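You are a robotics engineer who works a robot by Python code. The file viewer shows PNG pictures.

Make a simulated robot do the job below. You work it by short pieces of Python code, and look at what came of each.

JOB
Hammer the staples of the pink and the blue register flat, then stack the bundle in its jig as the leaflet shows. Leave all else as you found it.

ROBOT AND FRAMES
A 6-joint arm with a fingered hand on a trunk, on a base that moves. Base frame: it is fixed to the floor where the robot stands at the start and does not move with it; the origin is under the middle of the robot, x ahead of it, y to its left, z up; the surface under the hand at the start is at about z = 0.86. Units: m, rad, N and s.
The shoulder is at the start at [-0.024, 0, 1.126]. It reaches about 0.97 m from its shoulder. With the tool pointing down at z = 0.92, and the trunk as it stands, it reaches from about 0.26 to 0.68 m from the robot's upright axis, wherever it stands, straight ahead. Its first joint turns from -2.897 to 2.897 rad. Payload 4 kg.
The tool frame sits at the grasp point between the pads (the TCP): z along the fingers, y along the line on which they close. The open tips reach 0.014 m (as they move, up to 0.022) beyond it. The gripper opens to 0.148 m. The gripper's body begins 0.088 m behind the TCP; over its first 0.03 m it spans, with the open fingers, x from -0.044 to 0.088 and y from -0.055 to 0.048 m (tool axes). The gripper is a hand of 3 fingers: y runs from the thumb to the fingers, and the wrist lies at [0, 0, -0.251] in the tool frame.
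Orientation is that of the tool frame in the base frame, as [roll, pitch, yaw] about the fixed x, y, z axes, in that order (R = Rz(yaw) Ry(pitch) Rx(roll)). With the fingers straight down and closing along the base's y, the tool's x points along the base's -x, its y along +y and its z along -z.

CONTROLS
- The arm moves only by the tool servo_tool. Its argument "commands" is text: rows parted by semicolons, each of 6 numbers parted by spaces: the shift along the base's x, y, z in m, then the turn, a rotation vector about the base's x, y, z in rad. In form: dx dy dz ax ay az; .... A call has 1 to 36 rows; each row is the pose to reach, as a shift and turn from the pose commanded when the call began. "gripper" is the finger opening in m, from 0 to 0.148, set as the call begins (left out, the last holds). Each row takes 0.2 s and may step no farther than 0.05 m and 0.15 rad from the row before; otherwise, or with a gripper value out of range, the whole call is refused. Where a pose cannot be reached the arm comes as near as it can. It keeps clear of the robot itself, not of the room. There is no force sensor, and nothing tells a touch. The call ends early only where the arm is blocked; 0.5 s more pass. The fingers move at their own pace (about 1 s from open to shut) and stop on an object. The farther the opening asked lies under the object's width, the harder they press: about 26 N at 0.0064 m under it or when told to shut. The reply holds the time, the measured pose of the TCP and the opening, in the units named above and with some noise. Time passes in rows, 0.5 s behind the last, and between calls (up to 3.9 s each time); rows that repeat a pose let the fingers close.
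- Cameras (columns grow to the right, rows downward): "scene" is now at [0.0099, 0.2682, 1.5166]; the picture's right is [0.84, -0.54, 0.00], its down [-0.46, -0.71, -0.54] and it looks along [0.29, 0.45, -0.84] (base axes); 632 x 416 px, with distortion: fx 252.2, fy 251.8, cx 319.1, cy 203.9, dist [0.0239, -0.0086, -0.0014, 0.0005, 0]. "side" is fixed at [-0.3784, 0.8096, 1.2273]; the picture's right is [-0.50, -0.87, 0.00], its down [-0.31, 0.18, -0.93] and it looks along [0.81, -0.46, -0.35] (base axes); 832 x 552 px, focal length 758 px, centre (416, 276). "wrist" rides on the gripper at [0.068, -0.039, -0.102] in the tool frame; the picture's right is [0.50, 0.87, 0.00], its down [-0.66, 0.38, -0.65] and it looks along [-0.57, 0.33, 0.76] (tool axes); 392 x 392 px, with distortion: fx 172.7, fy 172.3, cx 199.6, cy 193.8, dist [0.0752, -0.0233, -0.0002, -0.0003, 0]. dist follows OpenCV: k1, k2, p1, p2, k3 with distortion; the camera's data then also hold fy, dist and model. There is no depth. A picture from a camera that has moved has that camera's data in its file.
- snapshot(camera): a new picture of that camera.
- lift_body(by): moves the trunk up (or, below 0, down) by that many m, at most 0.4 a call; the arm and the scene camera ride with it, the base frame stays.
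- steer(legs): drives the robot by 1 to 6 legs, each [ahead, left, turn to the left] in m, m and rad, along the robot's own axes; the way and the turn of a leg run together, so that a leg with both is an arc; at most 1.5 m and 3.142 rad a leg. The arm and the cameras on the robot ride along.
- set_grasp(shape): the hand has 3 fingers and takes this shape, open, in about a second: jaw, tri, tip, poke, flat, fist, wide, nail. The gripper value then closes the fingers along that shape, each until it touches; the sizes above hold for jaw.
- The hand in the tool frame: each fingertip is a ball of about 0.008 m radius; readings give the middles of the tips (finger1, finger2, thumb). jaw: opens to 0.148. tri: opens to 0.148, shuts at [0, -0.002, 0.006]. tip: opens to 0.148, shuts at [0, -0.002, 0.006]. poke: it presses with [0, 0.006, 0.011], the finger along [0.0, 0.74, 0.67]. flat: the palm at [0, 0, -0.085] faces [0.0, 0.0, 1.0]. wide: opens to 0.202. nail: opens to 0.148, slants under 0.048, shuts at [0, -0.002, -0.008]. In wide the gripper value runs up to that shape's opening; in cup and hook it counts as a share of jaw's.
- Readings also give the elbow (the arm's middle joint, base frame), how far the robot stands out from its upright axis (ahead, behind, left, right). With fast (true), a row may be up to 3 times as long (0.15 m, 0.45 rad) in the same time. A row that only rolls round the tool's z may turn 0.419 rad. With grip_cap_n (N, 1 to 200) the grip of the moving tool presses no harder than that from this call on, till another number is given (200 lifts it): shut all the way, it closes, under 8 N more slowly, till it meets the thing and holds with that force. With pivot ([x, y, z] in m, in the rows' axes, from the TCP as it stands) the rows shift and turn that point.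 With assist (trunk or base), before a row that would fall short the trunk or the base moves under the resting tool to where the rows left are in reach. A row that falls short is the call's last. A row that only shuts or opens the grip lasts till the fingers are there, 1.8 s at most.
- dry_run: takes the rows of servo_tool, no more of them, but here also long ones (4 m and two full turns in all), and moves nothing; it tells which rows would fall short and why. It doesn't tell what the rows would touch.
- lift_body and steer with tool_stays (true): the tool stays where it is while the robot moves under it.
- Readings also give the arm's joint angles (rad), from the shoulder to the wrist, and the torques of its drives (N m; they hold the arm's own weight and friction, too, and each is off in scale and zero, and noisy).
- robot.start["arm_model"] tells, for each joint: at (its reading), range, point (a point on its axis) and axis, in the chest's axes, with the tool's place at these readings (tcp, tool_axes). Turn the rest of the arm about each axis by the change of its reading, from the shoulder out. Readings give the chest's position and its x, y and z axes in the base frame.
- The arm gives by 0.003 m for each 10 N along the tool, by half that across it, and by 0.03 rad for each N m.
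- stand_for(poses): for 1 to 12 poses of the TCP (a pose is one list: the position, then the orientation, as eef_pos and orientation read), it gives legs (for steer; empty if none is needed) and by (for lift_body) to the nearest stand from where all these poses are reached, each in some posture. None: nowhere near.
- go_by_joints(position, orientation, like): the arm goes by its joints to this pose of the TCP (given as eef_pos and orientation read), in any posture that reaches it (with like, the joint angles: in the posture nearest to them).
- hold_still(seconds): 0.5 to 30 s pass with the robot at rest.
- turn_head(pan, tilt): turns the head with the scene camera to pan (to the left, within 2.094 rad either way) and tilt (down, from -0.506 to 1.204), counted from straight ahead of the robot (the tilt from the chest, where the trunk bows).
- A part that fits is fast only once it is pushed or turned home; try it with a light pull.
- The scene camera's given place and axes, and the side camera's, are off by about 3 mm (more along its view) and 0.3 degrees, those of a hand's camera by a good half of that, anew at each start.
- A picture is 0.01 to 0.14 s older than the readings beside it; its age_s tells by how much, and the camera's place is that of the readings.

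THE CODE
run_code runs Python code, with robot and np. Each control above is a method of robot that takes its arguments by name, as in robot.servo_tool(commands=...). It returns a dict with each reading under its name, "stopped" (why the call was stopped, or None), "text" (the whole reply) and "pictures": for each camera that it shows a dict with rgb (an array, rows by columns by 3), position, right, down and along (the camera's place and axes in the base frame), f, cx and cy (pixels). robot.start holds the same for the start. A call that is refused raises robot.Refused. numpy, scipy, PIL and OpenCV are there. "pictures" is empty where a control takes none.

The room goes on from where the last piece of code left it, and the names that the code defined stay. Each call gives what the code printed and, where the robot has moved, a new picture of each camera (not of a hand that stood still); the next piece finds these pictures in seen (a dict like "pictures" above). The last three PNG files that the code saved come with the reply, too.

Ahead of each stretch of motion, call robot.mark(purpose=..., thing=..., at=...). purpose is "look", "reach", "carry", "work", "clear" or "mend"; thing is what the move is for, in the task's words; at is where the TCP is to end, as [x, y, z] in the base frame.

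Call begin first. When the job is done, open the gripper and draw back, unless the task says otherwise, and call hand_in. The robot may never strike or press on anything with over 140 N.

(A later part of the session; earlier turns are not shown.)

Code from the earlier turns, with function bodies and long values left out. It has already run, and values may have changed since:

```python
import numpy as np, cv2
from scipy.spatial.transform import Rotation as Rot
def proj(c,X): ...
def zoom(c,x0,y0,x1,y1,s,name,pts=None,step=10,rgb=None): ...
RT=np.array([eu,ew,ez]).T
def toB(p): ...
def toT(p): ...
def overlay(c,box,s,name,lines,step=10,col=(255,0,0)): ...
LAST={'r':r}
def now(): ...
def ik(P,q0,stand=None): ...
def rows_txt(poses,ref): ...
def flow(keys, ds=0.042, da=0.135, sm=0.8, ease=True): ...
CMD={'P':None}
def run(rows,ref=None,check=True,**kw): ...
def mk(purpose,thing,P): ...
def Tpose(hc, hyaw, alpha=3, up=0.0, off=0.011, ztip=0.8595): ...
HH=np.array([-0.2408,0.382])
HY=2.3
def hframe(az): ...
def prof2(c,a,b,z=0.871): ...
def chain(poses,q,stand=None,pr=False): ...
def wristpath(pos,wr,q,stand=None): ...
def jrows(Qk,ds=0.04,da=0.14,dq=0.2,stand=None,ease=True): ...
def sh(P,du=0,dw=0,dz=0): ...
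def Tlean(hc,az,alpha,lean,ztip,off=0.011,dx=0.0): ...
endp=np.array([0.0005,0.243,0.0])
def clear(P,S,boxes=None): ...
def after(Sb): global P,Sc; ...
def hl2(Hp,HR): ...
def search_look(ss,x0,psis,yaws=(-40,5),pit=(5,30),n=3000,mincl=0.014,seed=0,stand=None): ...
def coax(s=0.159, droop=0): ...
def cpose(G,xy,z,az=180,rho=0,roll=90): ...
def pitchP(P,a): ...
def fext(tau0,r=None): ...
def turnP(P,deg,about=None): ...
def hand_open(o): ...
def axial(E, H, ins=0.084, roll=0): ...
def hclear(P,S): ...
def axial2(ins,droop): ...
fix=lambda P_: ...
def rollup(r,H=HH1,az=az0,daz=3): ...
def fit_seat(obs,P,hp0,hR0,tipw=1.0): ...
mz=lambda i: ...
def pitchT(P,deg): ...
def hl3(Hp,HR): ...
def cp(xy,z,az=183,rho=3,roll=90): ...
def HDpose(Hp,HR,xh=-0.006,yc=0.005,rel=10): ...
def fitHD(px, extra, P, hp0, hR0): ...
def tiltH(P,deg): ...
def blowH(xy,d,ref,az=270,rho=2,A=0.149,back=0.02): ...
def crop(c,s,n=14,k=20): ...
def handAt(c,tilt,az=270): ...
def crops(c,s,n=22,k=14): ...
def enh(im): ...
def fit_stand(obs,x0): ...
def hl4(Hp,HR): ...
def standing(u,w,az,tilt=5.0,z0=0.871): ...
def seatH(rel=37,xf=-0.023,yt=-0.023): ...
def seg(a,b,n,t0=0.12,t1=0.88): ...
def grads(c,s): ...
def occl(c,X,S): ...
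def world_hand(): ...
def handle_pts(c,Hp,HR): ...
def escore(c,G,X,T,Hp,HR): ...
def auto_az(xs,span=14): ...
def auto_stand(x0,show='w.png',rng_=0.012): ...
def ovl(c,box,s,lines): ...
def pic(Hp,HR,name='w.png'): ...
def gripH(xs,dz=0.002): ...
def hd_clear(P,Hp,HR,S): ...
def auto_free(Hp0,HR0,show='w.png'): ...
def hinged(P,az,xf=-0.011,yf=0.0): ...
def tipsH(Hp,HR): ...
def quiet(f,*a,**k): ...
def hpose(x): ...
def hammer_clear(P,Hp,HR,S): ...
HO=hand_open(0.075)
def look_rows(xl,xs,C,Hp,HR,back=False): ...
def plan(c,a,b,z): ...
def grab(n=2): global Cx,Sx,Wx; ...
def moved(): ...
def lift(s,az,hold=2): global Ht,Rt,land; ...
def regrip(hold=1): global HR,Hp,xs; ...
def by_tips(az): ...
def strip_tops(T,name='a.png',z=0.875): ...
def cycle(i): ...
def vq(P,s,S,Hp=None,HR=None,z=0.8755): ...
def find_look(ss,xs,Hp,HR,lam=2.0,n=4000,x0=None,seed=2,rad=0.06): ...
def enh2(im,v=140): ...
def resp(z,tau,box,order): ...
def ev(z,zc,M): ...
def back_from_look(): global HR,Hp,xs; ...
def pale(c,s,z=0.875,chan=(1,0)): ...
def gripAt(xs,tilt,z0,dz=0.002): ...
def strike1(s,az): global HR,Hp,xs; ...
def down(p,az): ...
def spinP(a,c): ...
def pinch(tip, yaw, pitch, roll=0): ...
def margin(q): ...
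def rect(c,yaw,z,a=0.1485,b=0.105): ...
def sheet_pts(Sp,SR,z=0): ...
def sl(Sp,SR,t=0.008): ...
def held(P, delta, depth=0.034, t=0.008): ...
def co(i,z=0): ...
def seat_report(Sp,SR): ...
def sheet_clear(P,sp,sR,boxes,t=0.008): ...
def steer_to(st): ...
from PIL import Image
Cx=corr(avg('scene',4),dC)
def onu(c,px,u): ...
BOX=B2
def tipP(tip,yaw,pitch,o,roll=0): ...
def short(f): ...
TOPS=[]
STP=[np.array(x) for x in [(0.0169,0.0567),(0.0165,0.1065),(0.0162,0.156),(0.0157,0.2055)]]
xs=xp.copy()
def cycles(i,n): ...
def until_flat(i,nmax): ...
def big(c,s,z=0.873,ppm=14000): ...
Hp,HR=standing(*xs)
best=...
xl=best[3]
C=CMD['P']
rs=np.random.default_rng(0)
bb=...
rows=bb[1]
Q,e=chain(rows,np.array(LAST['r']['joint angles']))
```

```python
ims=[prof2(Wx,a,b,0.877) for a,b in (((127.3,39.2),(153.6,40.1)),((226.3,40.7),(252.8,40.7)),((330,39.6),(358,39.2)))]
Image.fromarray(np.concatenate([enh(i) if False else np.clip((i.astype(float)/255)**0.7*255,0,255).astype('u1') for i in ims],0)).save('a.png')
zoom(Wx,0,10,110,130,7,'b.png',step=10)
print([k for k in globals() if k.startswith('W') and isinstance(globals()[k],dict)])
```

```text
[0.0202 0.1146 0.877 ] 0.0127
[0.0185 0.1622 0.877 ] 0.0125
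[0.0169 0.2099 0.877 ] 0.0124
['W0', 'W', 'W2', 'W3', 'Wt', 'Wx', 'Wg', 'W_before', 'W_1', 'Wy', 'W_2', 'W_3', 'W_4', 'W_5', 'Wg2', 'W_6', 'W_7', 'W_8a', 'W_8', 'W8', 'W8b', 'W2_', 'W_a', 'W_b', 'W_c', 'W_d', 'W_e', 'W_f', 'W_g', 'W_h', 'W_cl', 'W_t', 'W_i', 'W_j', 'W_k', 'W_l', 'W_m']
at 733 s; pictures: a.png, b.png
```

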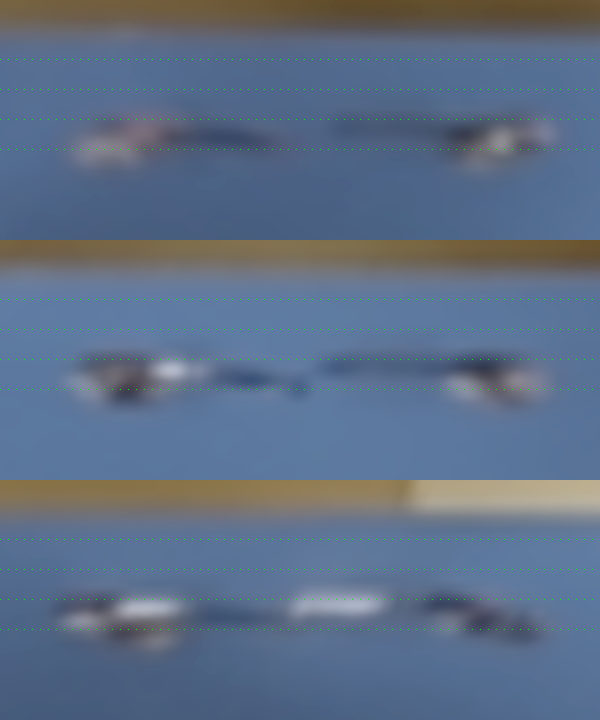

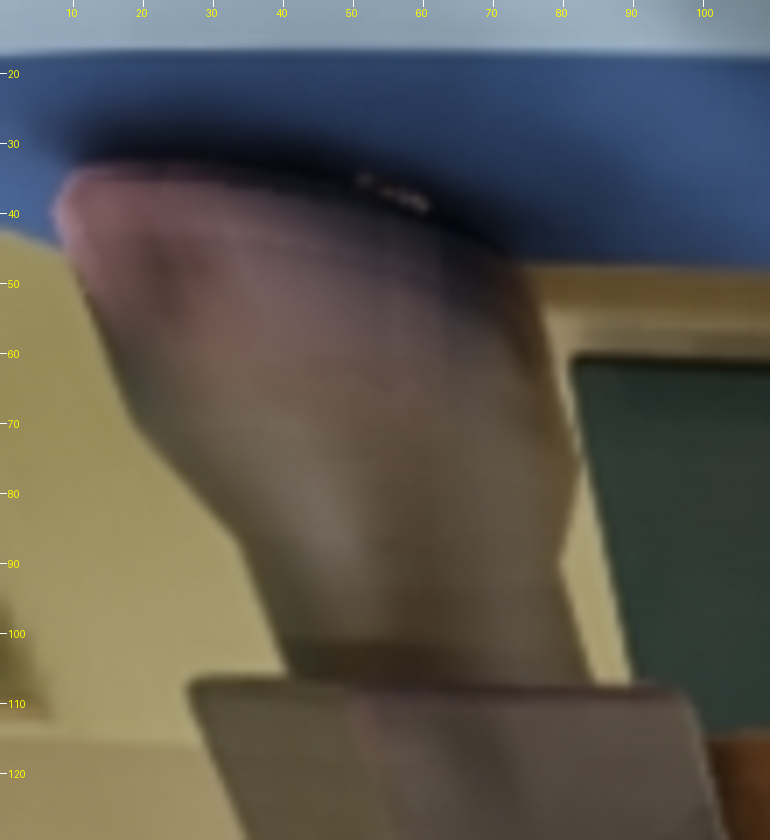

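```python
W_blue=Wx
xs2,Hp,HR,sc=auto_stand(xs,show='w.png',rng_=0.006); print(xs2,toT(Hp),sc)
# hand-in-hammer transform of the proven T grasp
F=hframe(270); Pt=Tlean((0,0),270,5,0,0.8585); H0=toB([0,0,0.8615])
tp,tR=F.T@(Pt[0]-H0),F.T@Pt[1]; print(tp.round(4),tR.round(2))
def Tg(Hp,HR,back=0):
    R=HR@tR; return Hp+HR@tp-R[:,2]*back,R
G=Tg(Hp,HR); print(toT(G[0]),(RT.T@G[1]).round(2))
for o in (0.04,0.06,0.065):
    print(o,[(clear(Tg(Hp,HR,b),hand_open(o))[0],round(hammer_clear(Tg(Hp,HR,b),Hp,HR,hand_open(o)),4)) for b in (0,0.02,0.04,0.06)])
for q0 in ([0.8,0.8,0,2.0,1.9,1.2,1.5],[0.8,0.8,0,2.0,1.9,1.2,-1.5],[0.8,0.8,0,2.0,-1.2,-1.2,1.5],[0.8,0.8,0,2.0,-1.2,-1.2,-1.5]):
    print([ (ik(Tg(Hp,HR,b),np.array(q0))[0].round(2),round(ik(Tg(Hp,HR,b),np.array(q0))[1],4)) for b in (0,0.05)])
```

```text
stand u 0.0223 w 0.0663 az 293.5 (0.88) dz 3.91 roll 2.8 score 0.66 n 48
[  0.02232475   0.0662854  293.5       ] [0.02689616 0.06581413 0.92177204] 0.6550232958571754
[-0.0005  0.011   0.003 ] [[-1.    0.    0.09]
 [ 0.    1.    0.  ]
 [-0.09  0.   -1.  ]]
[0.03817146 0.06744629 0.92118826] [[ 0.06  0.91 -0.4 ]
 [ 0.07  0.4   0.92]
 [ 1.   -0.09 -0.04]]
0.04 [((0.0068, 'plate', 8), np.float64(-0.0062)), ((0.0101, 'pNLa', 9), np.float64(-0.0035)), ((0.0134, 'table', 9), np.float64(0.0152)), ((0.017, 'table', 9), np.float64(0.0343))]
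0.06 [((0.0039, 'plate', 8), np.float64(0.0037)), ((0.0088, 'pNLa', 9), np.float64(0.0052)), ((0.0106, 'table', 9), np.float64(0.0179)), ((0.0144, 'table', 9), np.float64(0.0353))]
0.065 [((0.0025, 'plate', 7), np.float64(0.0062)), ((0.008, 'plate', 7), np.float64(0.0076)), ((0.01, 'table', 9), np.float64(0.0185)), ((0.0138, 'table', 9), np.float64(0.0356))]
[(array([ 0.75,  0.95,  0.  ,  2.16,  1.97,  1.64, -1.51]), np.float64(0.0)), (array([ 0.87,  0.96,  0.  ,  2.2 ,  1.84,  1.66, -1.56]), np.float64(0.0))]
[(array([ 0.75,  0.95,  0.  ,  2.16,  1.97,  1.64, -1.51]), np.float64(0.0)), (array([ 0.87,  0.96,  0.  ,  2.2 ,  1.84,  1.66, -1.56]), np.float64(0.0))]
[(array([ 0.75,  0.95,  0.  ,  2.16, -1.17, -1.64,  1.63]), np.float64(0.0)), (array([ 0.87,  0.96,  0.  ,  2.2 , -1.3 , -1.66,  1.59]), np.float64(0.0))]
[(array([ 0.59,  0.46,  0.  ,  1.74, -1.91, -0.89, -3.  ]), np.float64(0.7864)), (array([ 0.66,  0.35,  0.  ,  1.87, -1.94, -0.91, -3.  ]), np.float64(0.8164))]
at 733 s; pictures: w.png
```

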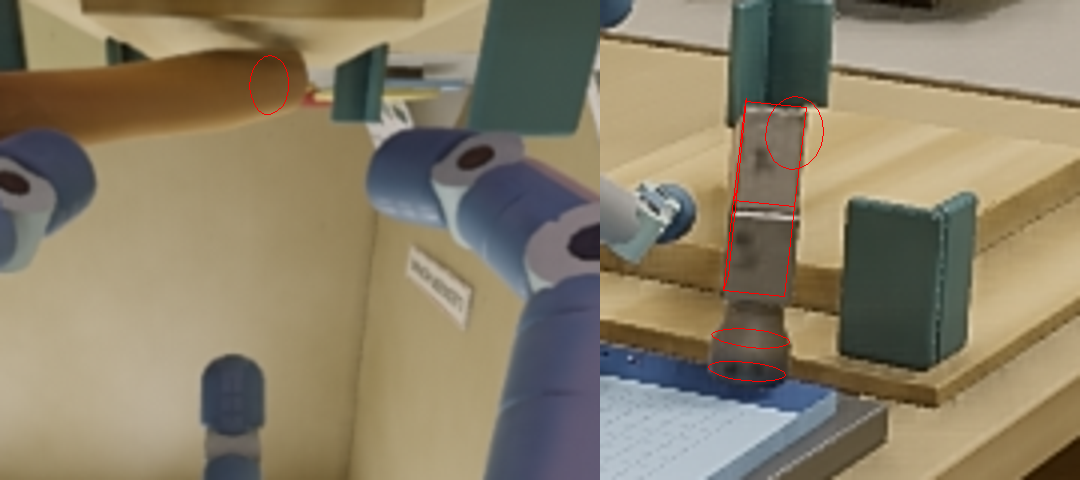

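```python
xs=np.array([0.0215,0.0635,296.0]); Hp,HR=standing(*xs,z0=0.8735); print(toT(Hp))
Pt=Tlean((0,0),270,8,0,0.8580,dx=0.002); tp,tR=F.T@(Pt[0]-H0),F.T@Pt[1]; print(tp.round(4))
print([(clear(Tg(Hp,HR,b),hand_open(0.06))[0],round(hammer_clear(Tg(Hp,HR,b),Hp,HR,hand_open(0.06)),4)) for b in (0,0.02,0.04,0.06)])
q=np.array(LAST['r']['joint angles']); PRE=Tg(Hp,HR,0.045)
qpre,e=ik(PRE,np.array([0.87,0.96,0,2.2,1.84,1.66,-1.56]))
def rollT(deg,p):
    R=Rot.from_rotvec(HR[:,1]*np.radians(deg)).as_matrix()@PRE[1]; return toB(p),R
print([(RT.T@rollT(d,[0,0,0])[1][:,2]).round(2) for d in (-40,40)])
bb=(-9,); rs=np.random.default_rng(0)
S6=hand_open(0.07)
for it in range(40):
    pos=np.array([[0.03,0.125,0.995],[0.045,0.06,1.012],[0.062,0.01,0.985],[0.07,0.0,0.94]])+rs.normal(size=(4,3))*0.006
    wr=np.array([[-0.95,0.9,1.45],[0.2,0.5,0.6],[1.35,0.75,-0.7],[1.7,1.3,-1.35]])+rs.normal(size=(4,3))*0.06
    _,Qk=wristpath(pos,wr,q)
    R_,Q_=jrows([q,*Qk,qpre],dq=0.26)
    c1=min(hammer_clear(p,Hp,HR,S6) for p in R_); c2=min(clear(p,S6)[0][0] for p in R_)
    sc=min(c1,0.016)+min(c2,0.012)-0.001*len(R_)
    if sc>bb[0]: bb=(sc,R_,Q_,c1,c2)
R_,Q_=bb[1:3]; print(len(R_),bb[3:]); R_[-1]=PRE
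print([round(hammer_clear(p,Hp,HR,S6),3) for p in R_]); print([clear(p,S6)[0][0] for p in R_])
print([(toT(p[0]).round(2).tolist(),(RT.T@p[1][:,2]).round(1).tolist()) for p in R_[::2]])
print(robot.dry_run(commands=rows_txt(R_,CMD['P']))['text'])
```

```text
[0.02510341 0.0652575  0.9204144 ]
[-0.0028  0.011   0.0024]
[((0.0063, 'plate', 7), np.float64(0.0038)), ((0.007, 'pNLa', 9), np.float64(0.005)), ((0.0117, 'pNLa', 8), np.float64(0.016)), ((0.0158, 'pNLa', 7), np.float64(0.0329))]
[array([-0.35,  0.57, -0.74]), array([-0.33,  0.78,  0.53])]
23 (np.float64(0.013811415339313618), 0.0111)
[np.float64(0.015), np.float64(0.018), np.float64(0.022), np.float64(0.024), np.float64(0.024), np.float64(0.02), np.float64(0.014), np.float64(0.014), np.float64(0.019), np.float64(0.025), np.float64(0.026), np.float64(0.019), np.float64(0.028), np.float64(0.022), np.float64(0.024), np.float64(0.03), np.float64(0.041), np.float64(0.045), np.float64(0.043), np.float64(0.043), np.float64(0.04), np.float64(0.027), np.float64(0.021)]
[0.0278, 0.0502, 0.0632, 0.0707, 0.0769, 0.0795, 0.0839, 0.0902, 0.0923, 0.0941, 0.0882, 0.0697, 0.0574, 0.0537, 0.0524, 0.0497, 0.046, 0.0388, 0.0316, 0.0311, 0.0284, 0.0146, 0.0111]
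[([0.03, 0.15, 0.96], [0.9, -0.0, -0.4]), ([0.03, 0.15, 0.98], [0.8, 0.0, -0.6]), ([0.03, 0.14, 0.99], [0.7, 0.1, -0.7]), ([0.03, 0.12, 0.99], [0.5, 0.1, -0.8]), ([0.02, 0.1, 1.01], [0.3, 0.2, -0.9]), ([0.04, 0.08, 1.02], [0.1, 0.3, -0.9]), ([0.05, 0.03, 0.99], [-0.0, 0.3, -1.0]), ([0.06, 0.01, 0.98], [-0.2, 0.4, -0.9]), ([0.07, 0.01, 0.99], [-0.3, 0.6, -0.8]), ([0.07, -0.0, 0.97], [-0.4, 0.7, -0.6]), ([0.06, -0.0, 0.94], [-0.4, 0.9, -0.3]), ([0.06, 0.03, 0.93], [-0.4, 0.9, -0.1])]
every row is in reach
fingertips at the last pose, as now bent (base frame): [[0.428, 0.117, 0.963], [0.415, 0.114, 0.886], [0.37, 0.158, 0.931]]
at 733 s; pictures: scene, wrist, side
```

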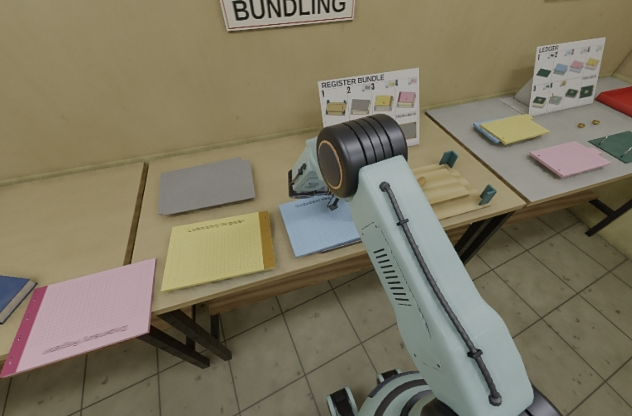

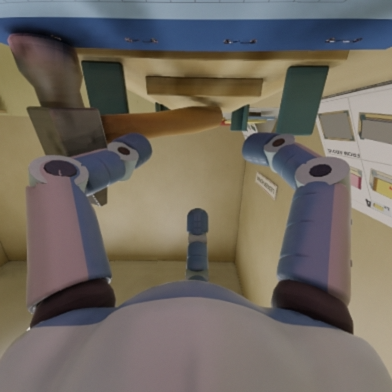

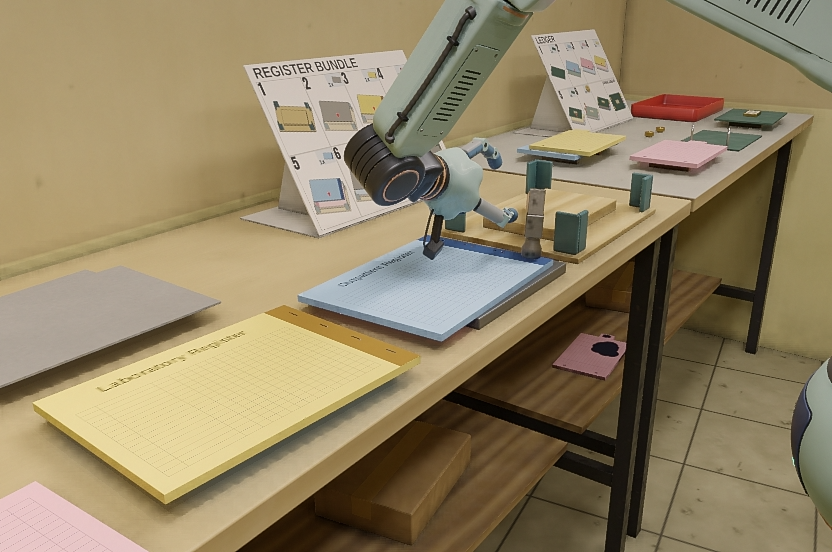

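```python
mk('reach','hammer',Tg(Hp,HR))
run(R_,CMD['P'],gripper=0.06); grab(3)
L=hl4(Hp,HR)
u,v=proj(Wx,Hp)[0].astype(int); print(u,v)
overlay(Wx,(100,40,300,260),5,'w.png',L,step=20); overlay(Sx,(490,160,630,290),6,'s.png',L,step=20)
```

```text
t 737.8 stopped None | TCP [0.0546 0.0303 0.9281] z [-0.446  0.885 -0.135] y [ 0.895  0.438 -0.088] | grip 0.0602 [[0.0334, 0.0185, 0.0057], [-0.0329, 0.0178, 0.0052], [-0.0005, -0.038, 0.0061]]
  base [-0.121 -0.387] -0.009 q [0.864, 0.88, 0.0, 2.192, 1.805, 1.539, -1.475] tau [2.18, -16.85, -0.41, -1.87, -0.09, 1.05, -0.04] chest z 1.1286
186 149
at 738 s; pictures: scene, wrist, side, w.png, s.png
```

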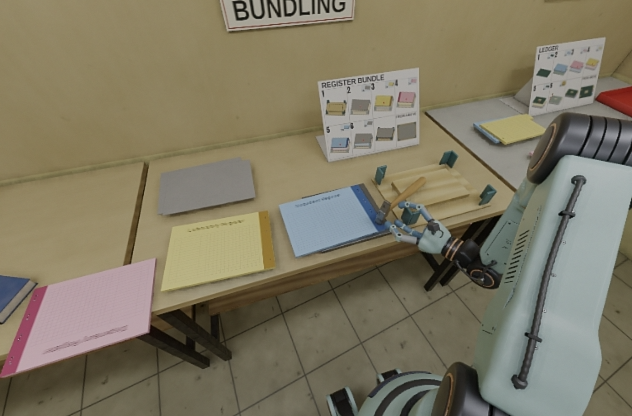

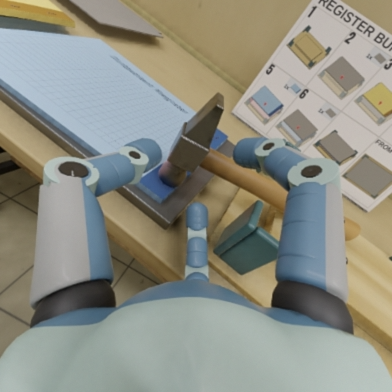

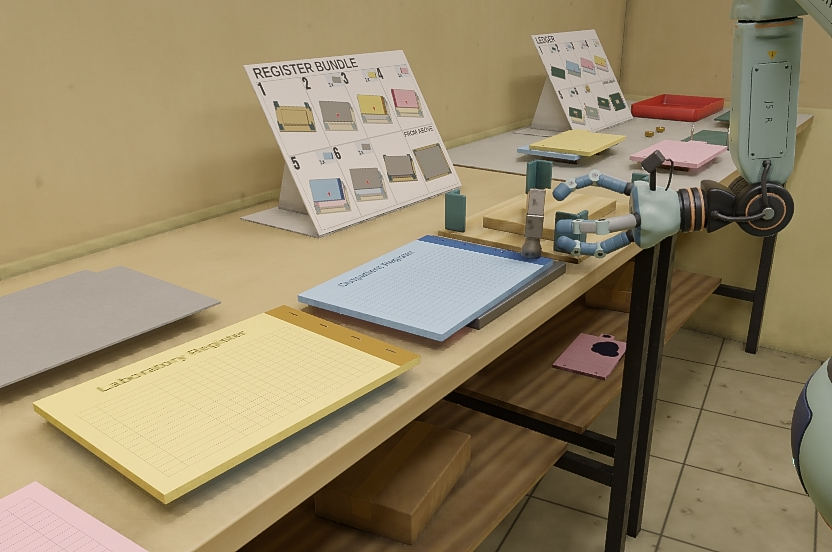

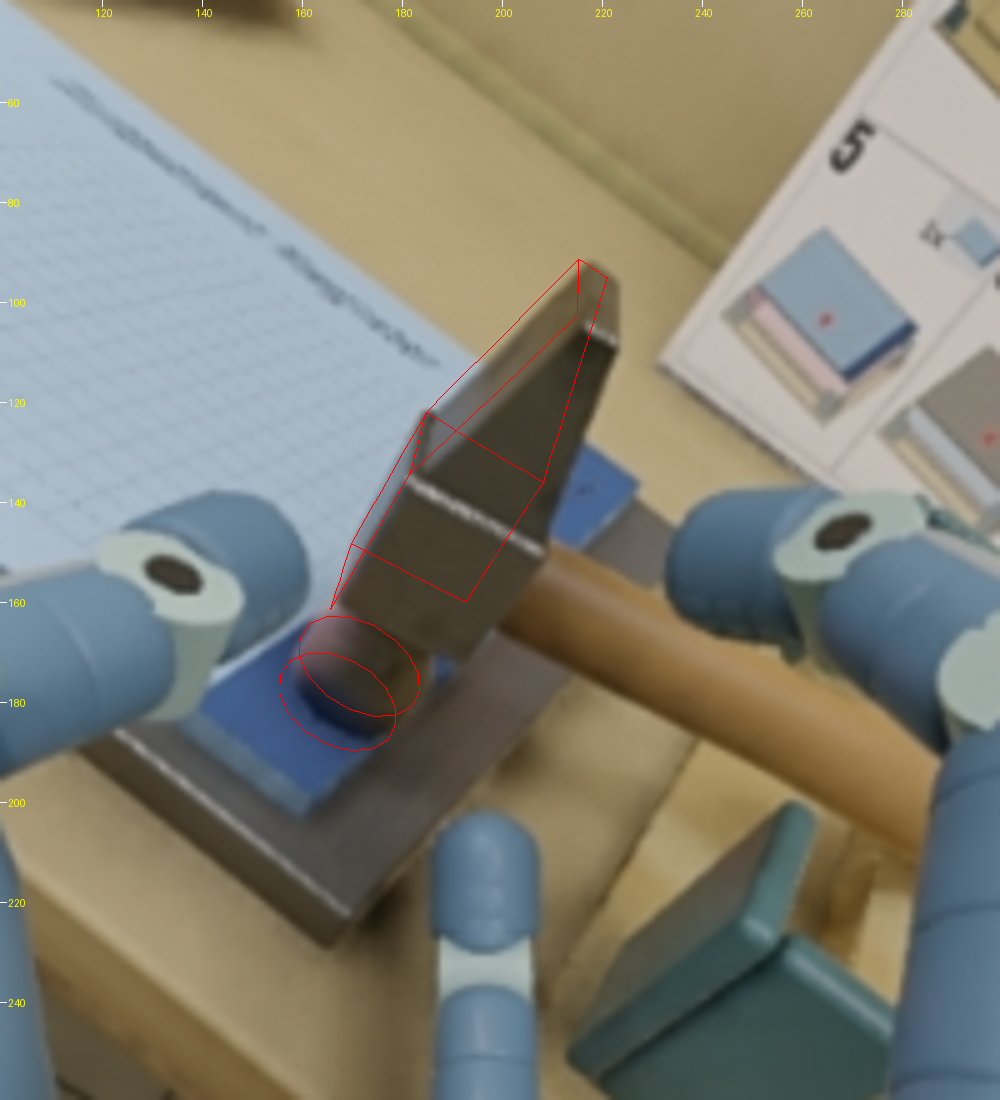

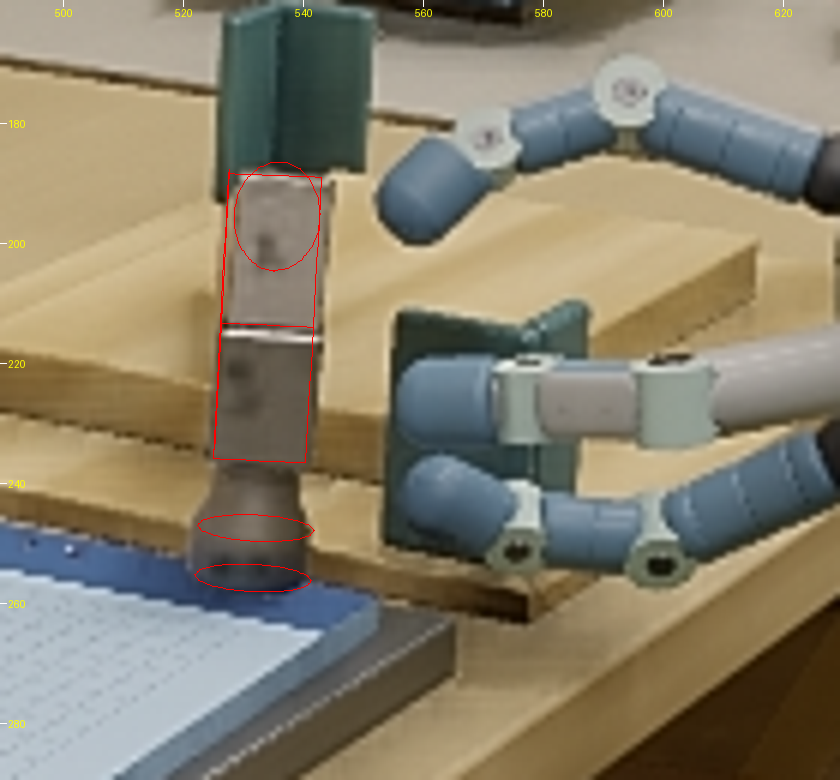

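```python
Hp=Hp+HR[:,1]*0.001+HR[:,2]*0.0005
G=Tg(Hp,HR); C=CMD['P']
print((RT.T@HR).round(2))
run(flow([C,G],ds=0.022),C)
run([G],G,gripper=0.022,grip_cap_n=200); grab(2)
print(tipsH(Hp,HR).round(4))
L=hl4(Hp,HR)
overlay(Wx,(100,60,320,280),4,'w.png',L,step=20); overlay(Sx,(490,160,630,290),6,'s.png',L,step=20)
```

```text
[[-0.08  0.9   0.44]
 [-0.04  0.44 -0.9 ]
 [-1.   -0.09  0.  ]]
t 739.0 stopped None | TCP [0.0356 0.0696 0.9212] z [-0.448  0.884 -0.135] y [ 0.894  0.439 -0.088] | grip 0.0602 [[0.0334, 0.0185, 0.0057], [-0.0329, 0.0178, 0.0052], [-0.0005, -0.038, 0.0061]]
  base [-0.121 -0.387] -0.009 q [0.752, 0.887, 0.0, 2.152, 1.916, 1.52, -1.447] tau [1.41, -17.21, -0.25, -1.99, 0.06, 1.0, -0.03] chest z 1.1286
t 740.3 stopped None | TCP [0.0356 0.0696 0.9207] z [-0.447  0.884 -0.134] y [ 0.894  0.438 -0.089] | grip 0.0382 [[0.015, 0.014, 0.003], [-0.019, 0.0119, 0.0047], [0.0004, -0.0242, 0.0052]]
  base [-0.121 -0.387] -0.009 q [0.752, 0.887, 0.0, 2.152, 1.915, 1.52, -1.445] tau [2.58, -18.44, -0.14, -2.47, 0.02, 1.16, -0.02] chest z 1.1285
[[-0.0157  0.0243 -0.0048]
 [ 0.0182  0.0221 -0.0019]
 [-0.001  -0.0139 -0.0049]]
at 740 s; pictures: scene, wrist, side, w.png, s.png
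```

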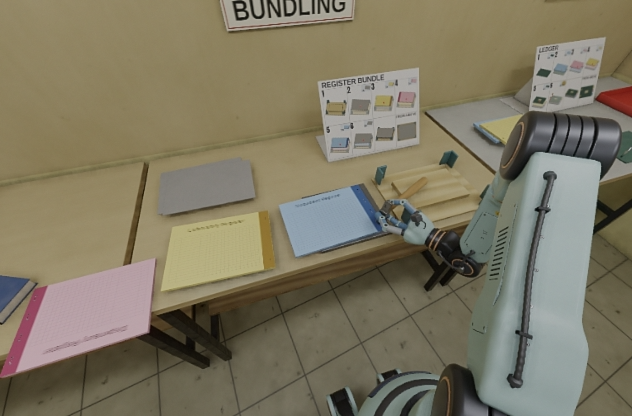

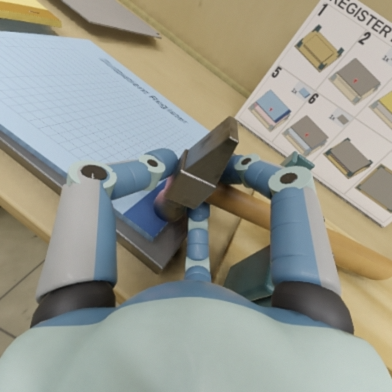

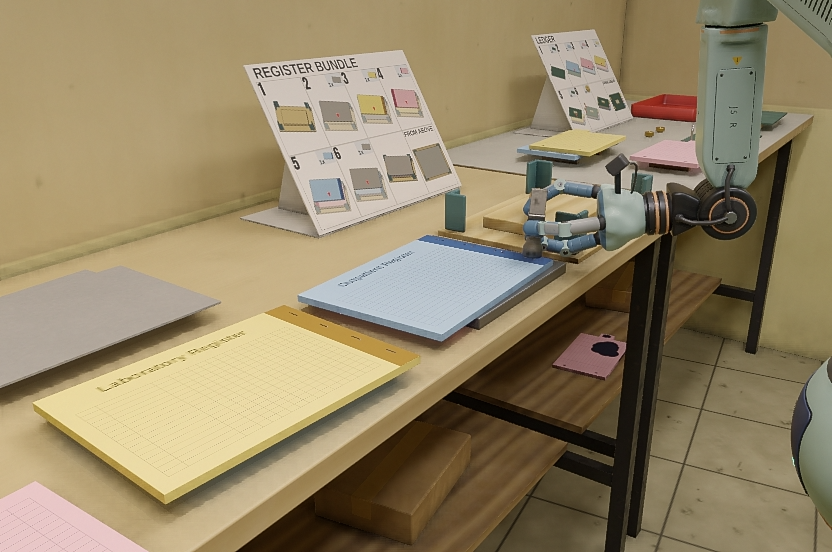

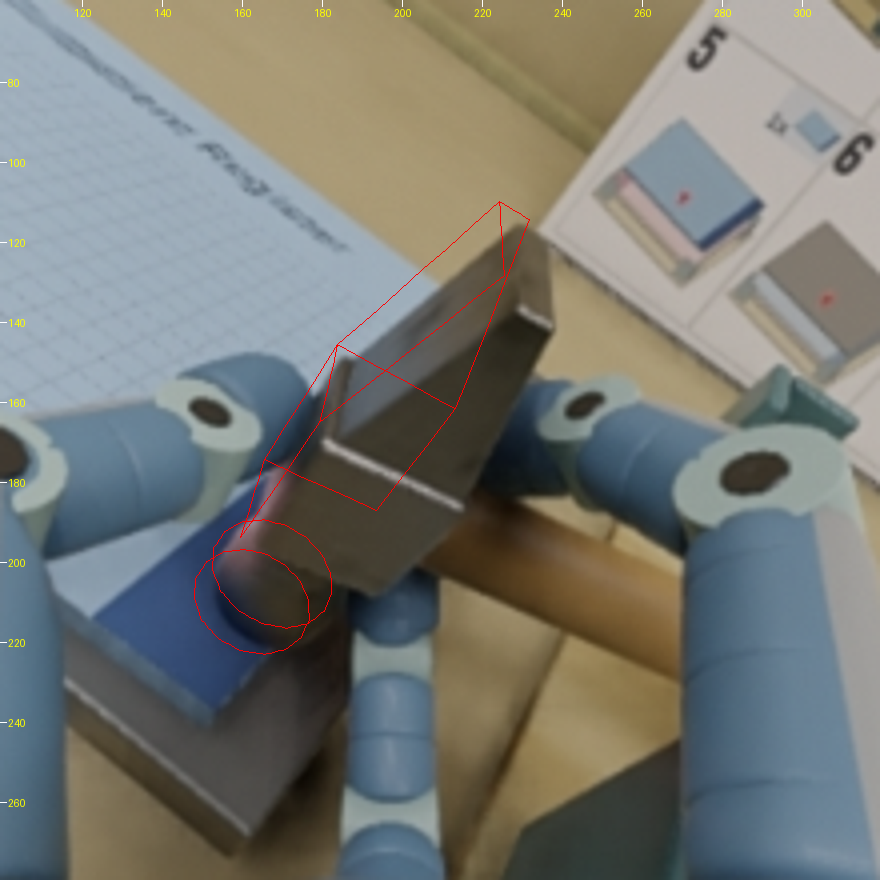

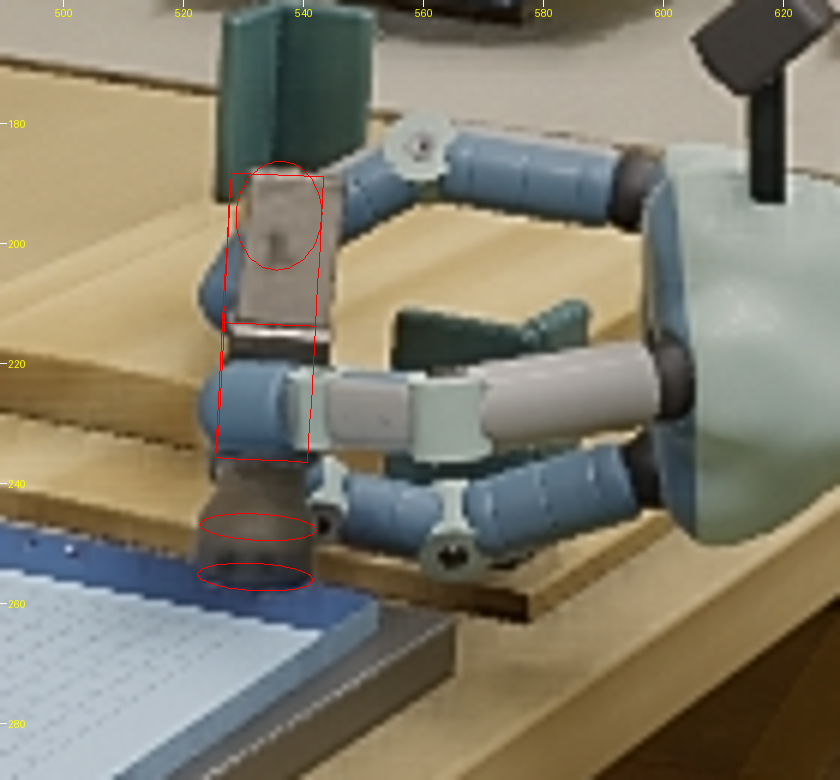

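```python
C=CMD['P']; P0=now(); hp0,hR0=P0[1].T@(Hp+HR[:,2]*0.002+HR[:,1]*0.003-P0[0]),P0[1].T@HR
A=sh(C,-0.002,0.004,0.022); B=sh(C,-0.012,0.03,0.05)
robot.mark(purpose='carry',thing='hammer',at=[round(float(x),4) for x in Tpose(HH,HY)[0]])
run(flow([C,A,B],ds=0.018,sm=0.4),C); grab(2)
P=now(); Hp,HR=P[0]+P[1]@hp0,P[1]@hR0; L=hl4(Hp,HR)
overlay(Wx,(100,60,392,320),3,'w.png',L,step=20); overlay(Sx,(460,130,630,290),5,'s.png',L,step=20)
overlay(Cx,(350,150,490,270),7,'c.png',L,step=20)
```

```text
t 741.8 stopped None | TCP [0.0241 0.1    0.9716] z [-0.443  0.886 -0.137] y [ 0.896  0.435 -0.089] | grip 0.0373 [[0.0118, 0.013, 0.0023], [-0.0166, 0.0094, 0.0024], [-0.0006, -0.0265, 0.005]]
  base [-0.121 -0.387] -0.009 q [0.691, 0.747, 0.0, 2.168, 1.967, 1.464, -1.333] tau [2.2, -18.82, -0.26, -3.86, 0.28, 2.15, -0.24] chest z 1.1286
at 742 s; pictures: scene, wrist, side, w.png, s.png, c.png
```

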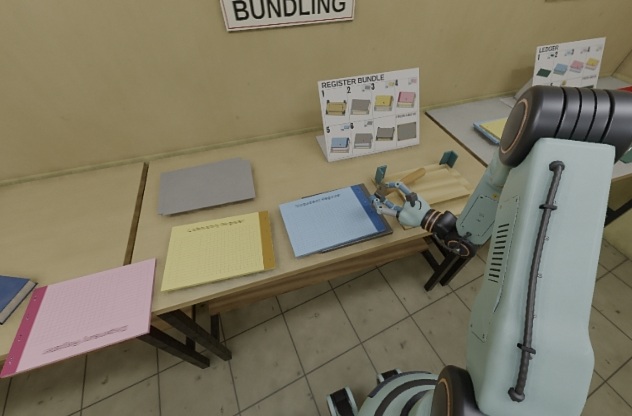

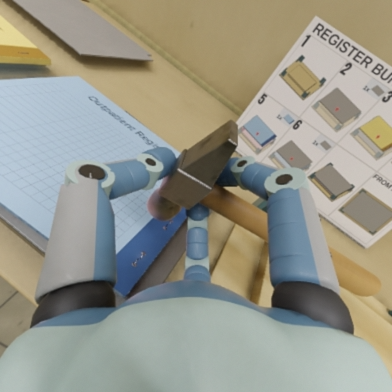

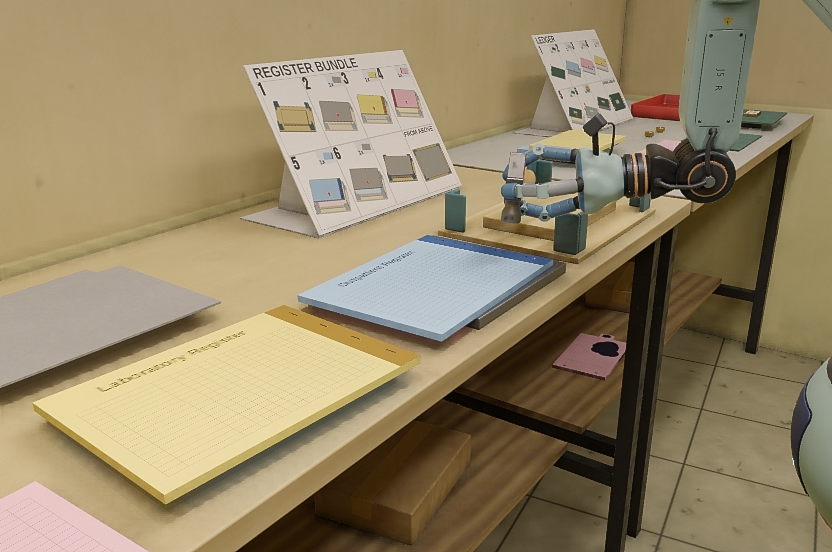

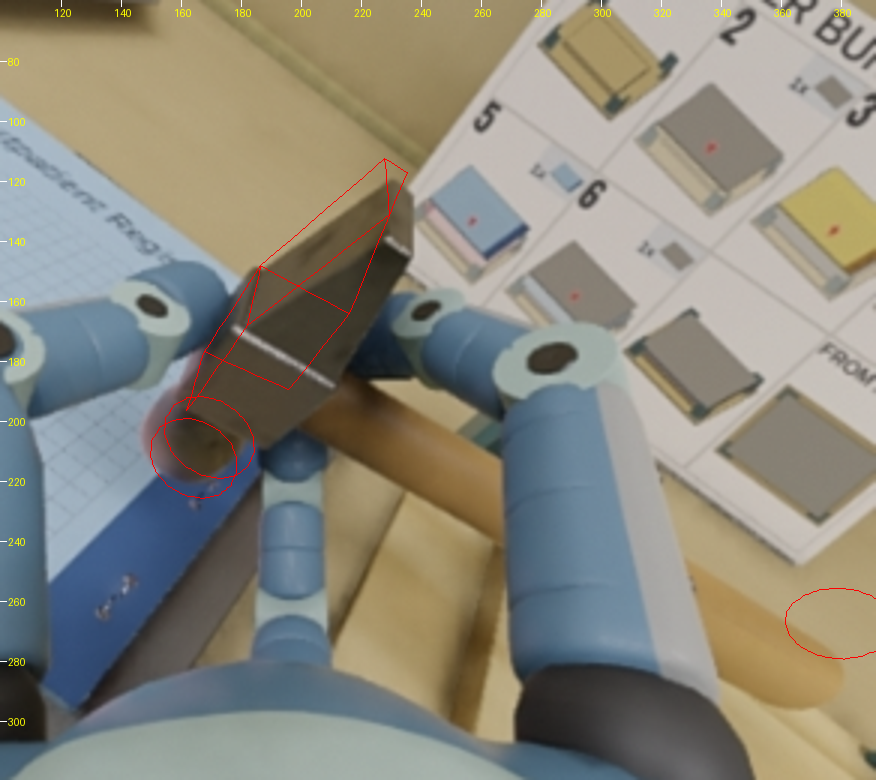

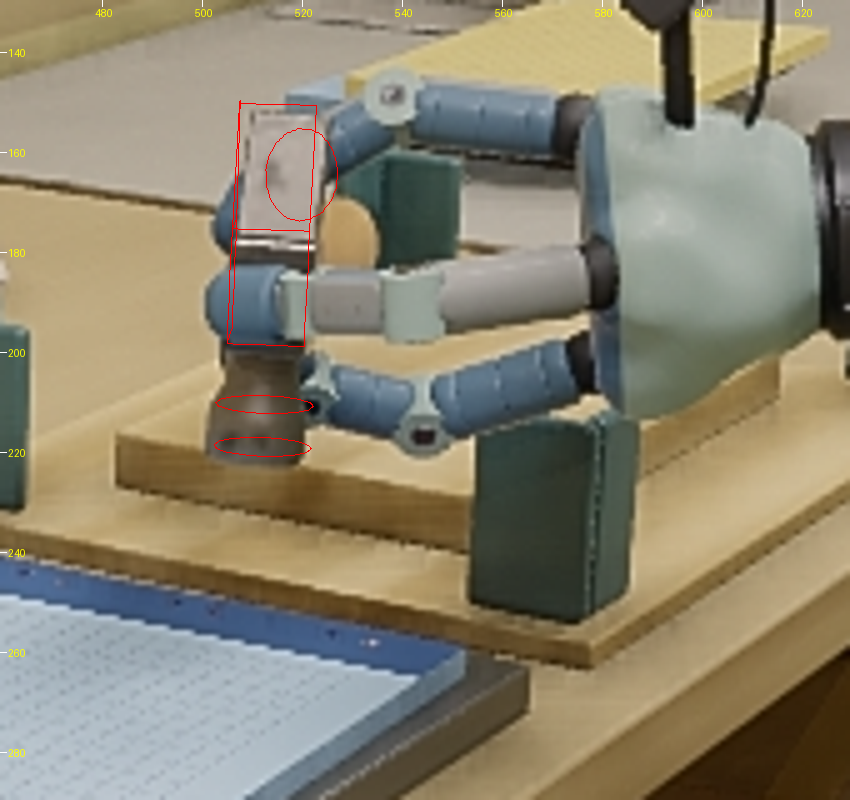

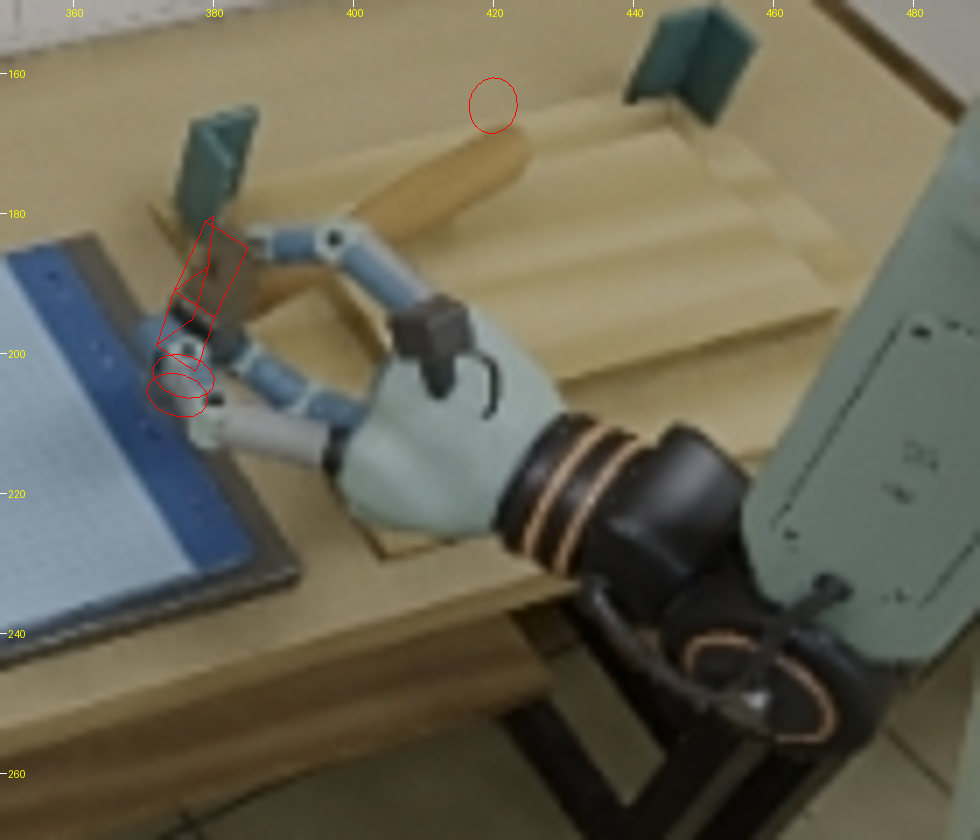

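```python
Image.fromarray(np.concatenate([big(Wx,STP[0],0.874)],1)).save('b.png')
C=CMD['P']; q=np.array(LAST['r']['joint angles'])
hR1=hR0@Rot.from_rotvec([0,0,np.radians(-4)]).as_matrix()@Rot.from_rotvec([np.radians(3),0,0]).as_matrix()
print(toT(P[0]+P[1]@(hp0+hR1@endp)).round(3),toT(P[0]+P[1]@(hp0+hR0@endp)).round(3))
HS=np.array([np.r_[hp0+hR1@np.array([0,t,0]),0.016] for t in np.linspace(0,0.24,9)]+[np.r_[hp0+hR1@np.array([t,0,0]),0.016] for t in (-0.04,0.04)])
CP=Tlean((-0.10,0.115),356.5,4,-3,0.985)
k1=flow([C,CP],sm=0)[2]; 
keys=[C,sh(k1,0,0,0.018),CP]
rows=flow(keys,ds=0.03,da=0.105)
Q,e=chain(rows,q); print(len(rows),e,np.abs(np.diff(Q,axis=0)).max(0).round(2),Q[:,5].min().round(2),Q[-1].round(2))
print([clear(p,HS)[0][:2] for p in rows]); print(min(clear(p,hand_open(0.038))[0] for p in rows))
```

```text
[0.24  0.188 0.933] [0.236 0.2   0.949]
19 6.263357179792847e-07 [0.05 0.06 0.   0.04 0.17 0.09 0.14] 0.66 [-0.01  0.42  0.    1.68 -0.1   0.86  0.12]
[(0.0444, 'blue'), (0.0507, 'blue'), (0.0569, 'blue'), (0.0613, 'blue'), (0.0634, 'blue'), (0.0646, 'blue'), (0.066, 'blue'), (0.0677, 'blue'), (0.0698, 'blue'), (0.0721, 'blue'), (0.0746, 'blue'), (0.0774, 'blue'), (0.0803, 'blue'), (0.0814, 'leaf'), (0.0737, 'leaf'), (0.0669, 'leaf'), (0.0632, 'leaf'), (0.0658, 'leaf'), (0.0689, 'leaf')]
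(0.0304, 'pNLa', 10)
at 742 s; pictures: b.png
```

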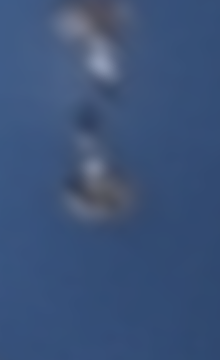

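```python
grab(10)
zoom(Wx,120,210,190,280,13,'w.png',step=10)
zoom(Sx,425,228,560,272,9,'s.png',step=10)
Image.fromarray(np.concatenate([big(t[2],STP[t[0]]) for t in TOPS[-4:]]+[big([t for t in TOPS if t[0]==1][-1][2],STP[1]),big([t for t in TOPS if t[0]==3][-1][2],STP[3])],1)).save('a.png')
```

```text
at 742 s; pictures: w.png, s.png, a.png
```

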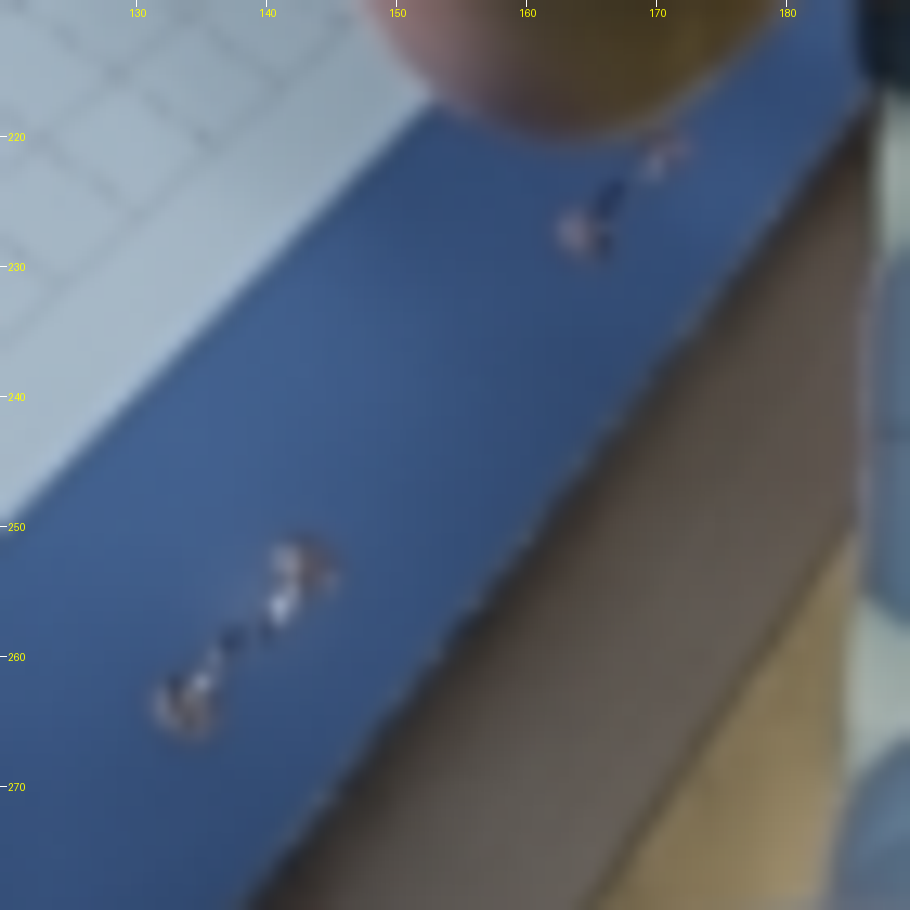

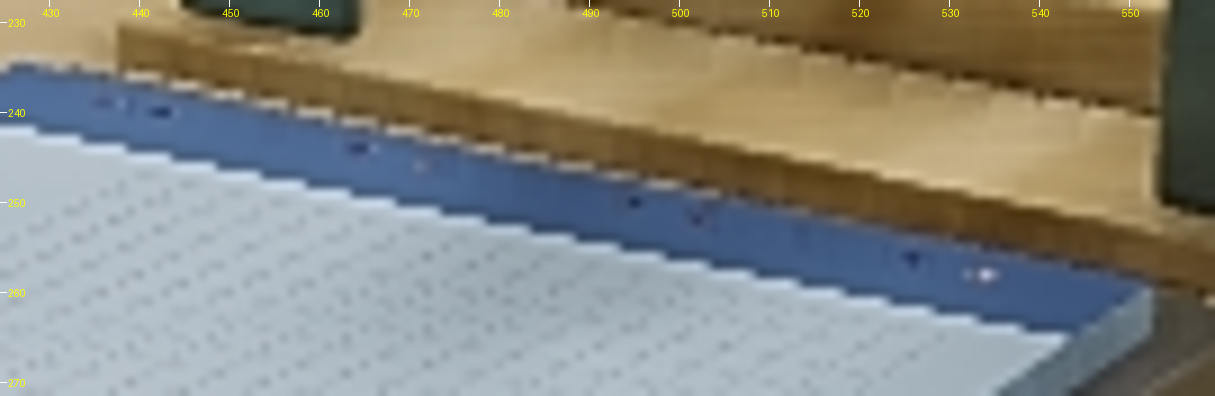

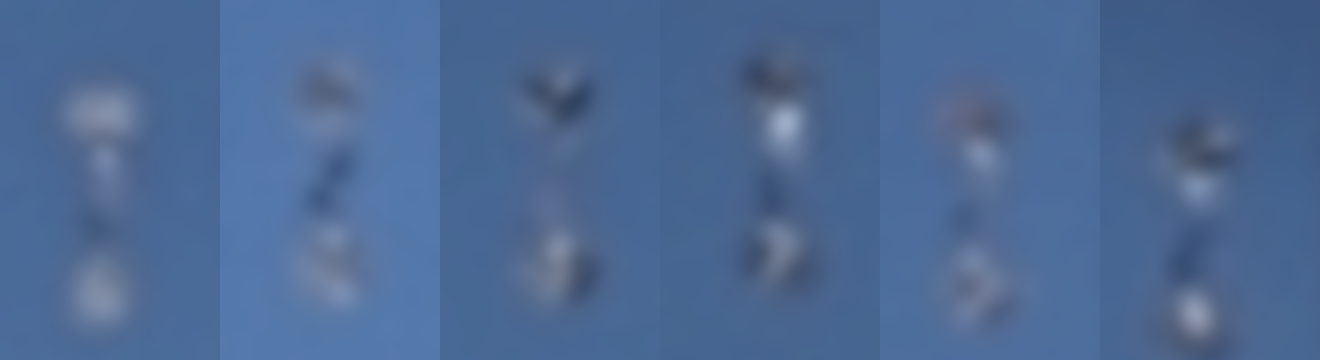

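```python
run(rows,C); grab(2)
P=now(); Hp,HR=P[0]+P[1]@hp0,P[1]@hR1; L=hl4(Hp,HR)
overlay(Wx,(100,60,392,340),3,'w.png',L,step=20); overlay(Sx,(260,110,500,290),4,'s.png',L,step=20)
```

```text
t 746.1 stopped None | TCP [-0.1014  0.1267  0.9906] z [ 0.078  0.045 -0.996] y [0.058 0.997 0.049] | grip 0.0374 [[0.017, 0.0096, 0.0043], [-0.0142, 0.0099, 0.0028], [0.0004, -0.0274, 0.0051]]
  base [-0.121 -0.387] -0.009 q [-0.012, 0.426, 0.0, 1.67, -0.105, 0.869, 0.133] tau [0.45, -19.94, -0.23, -8.67, -0.31, -0.33, 0.01] chest z 1.1286
at 746 s; pictures: scene, wrist, side, w.png, s.png
```

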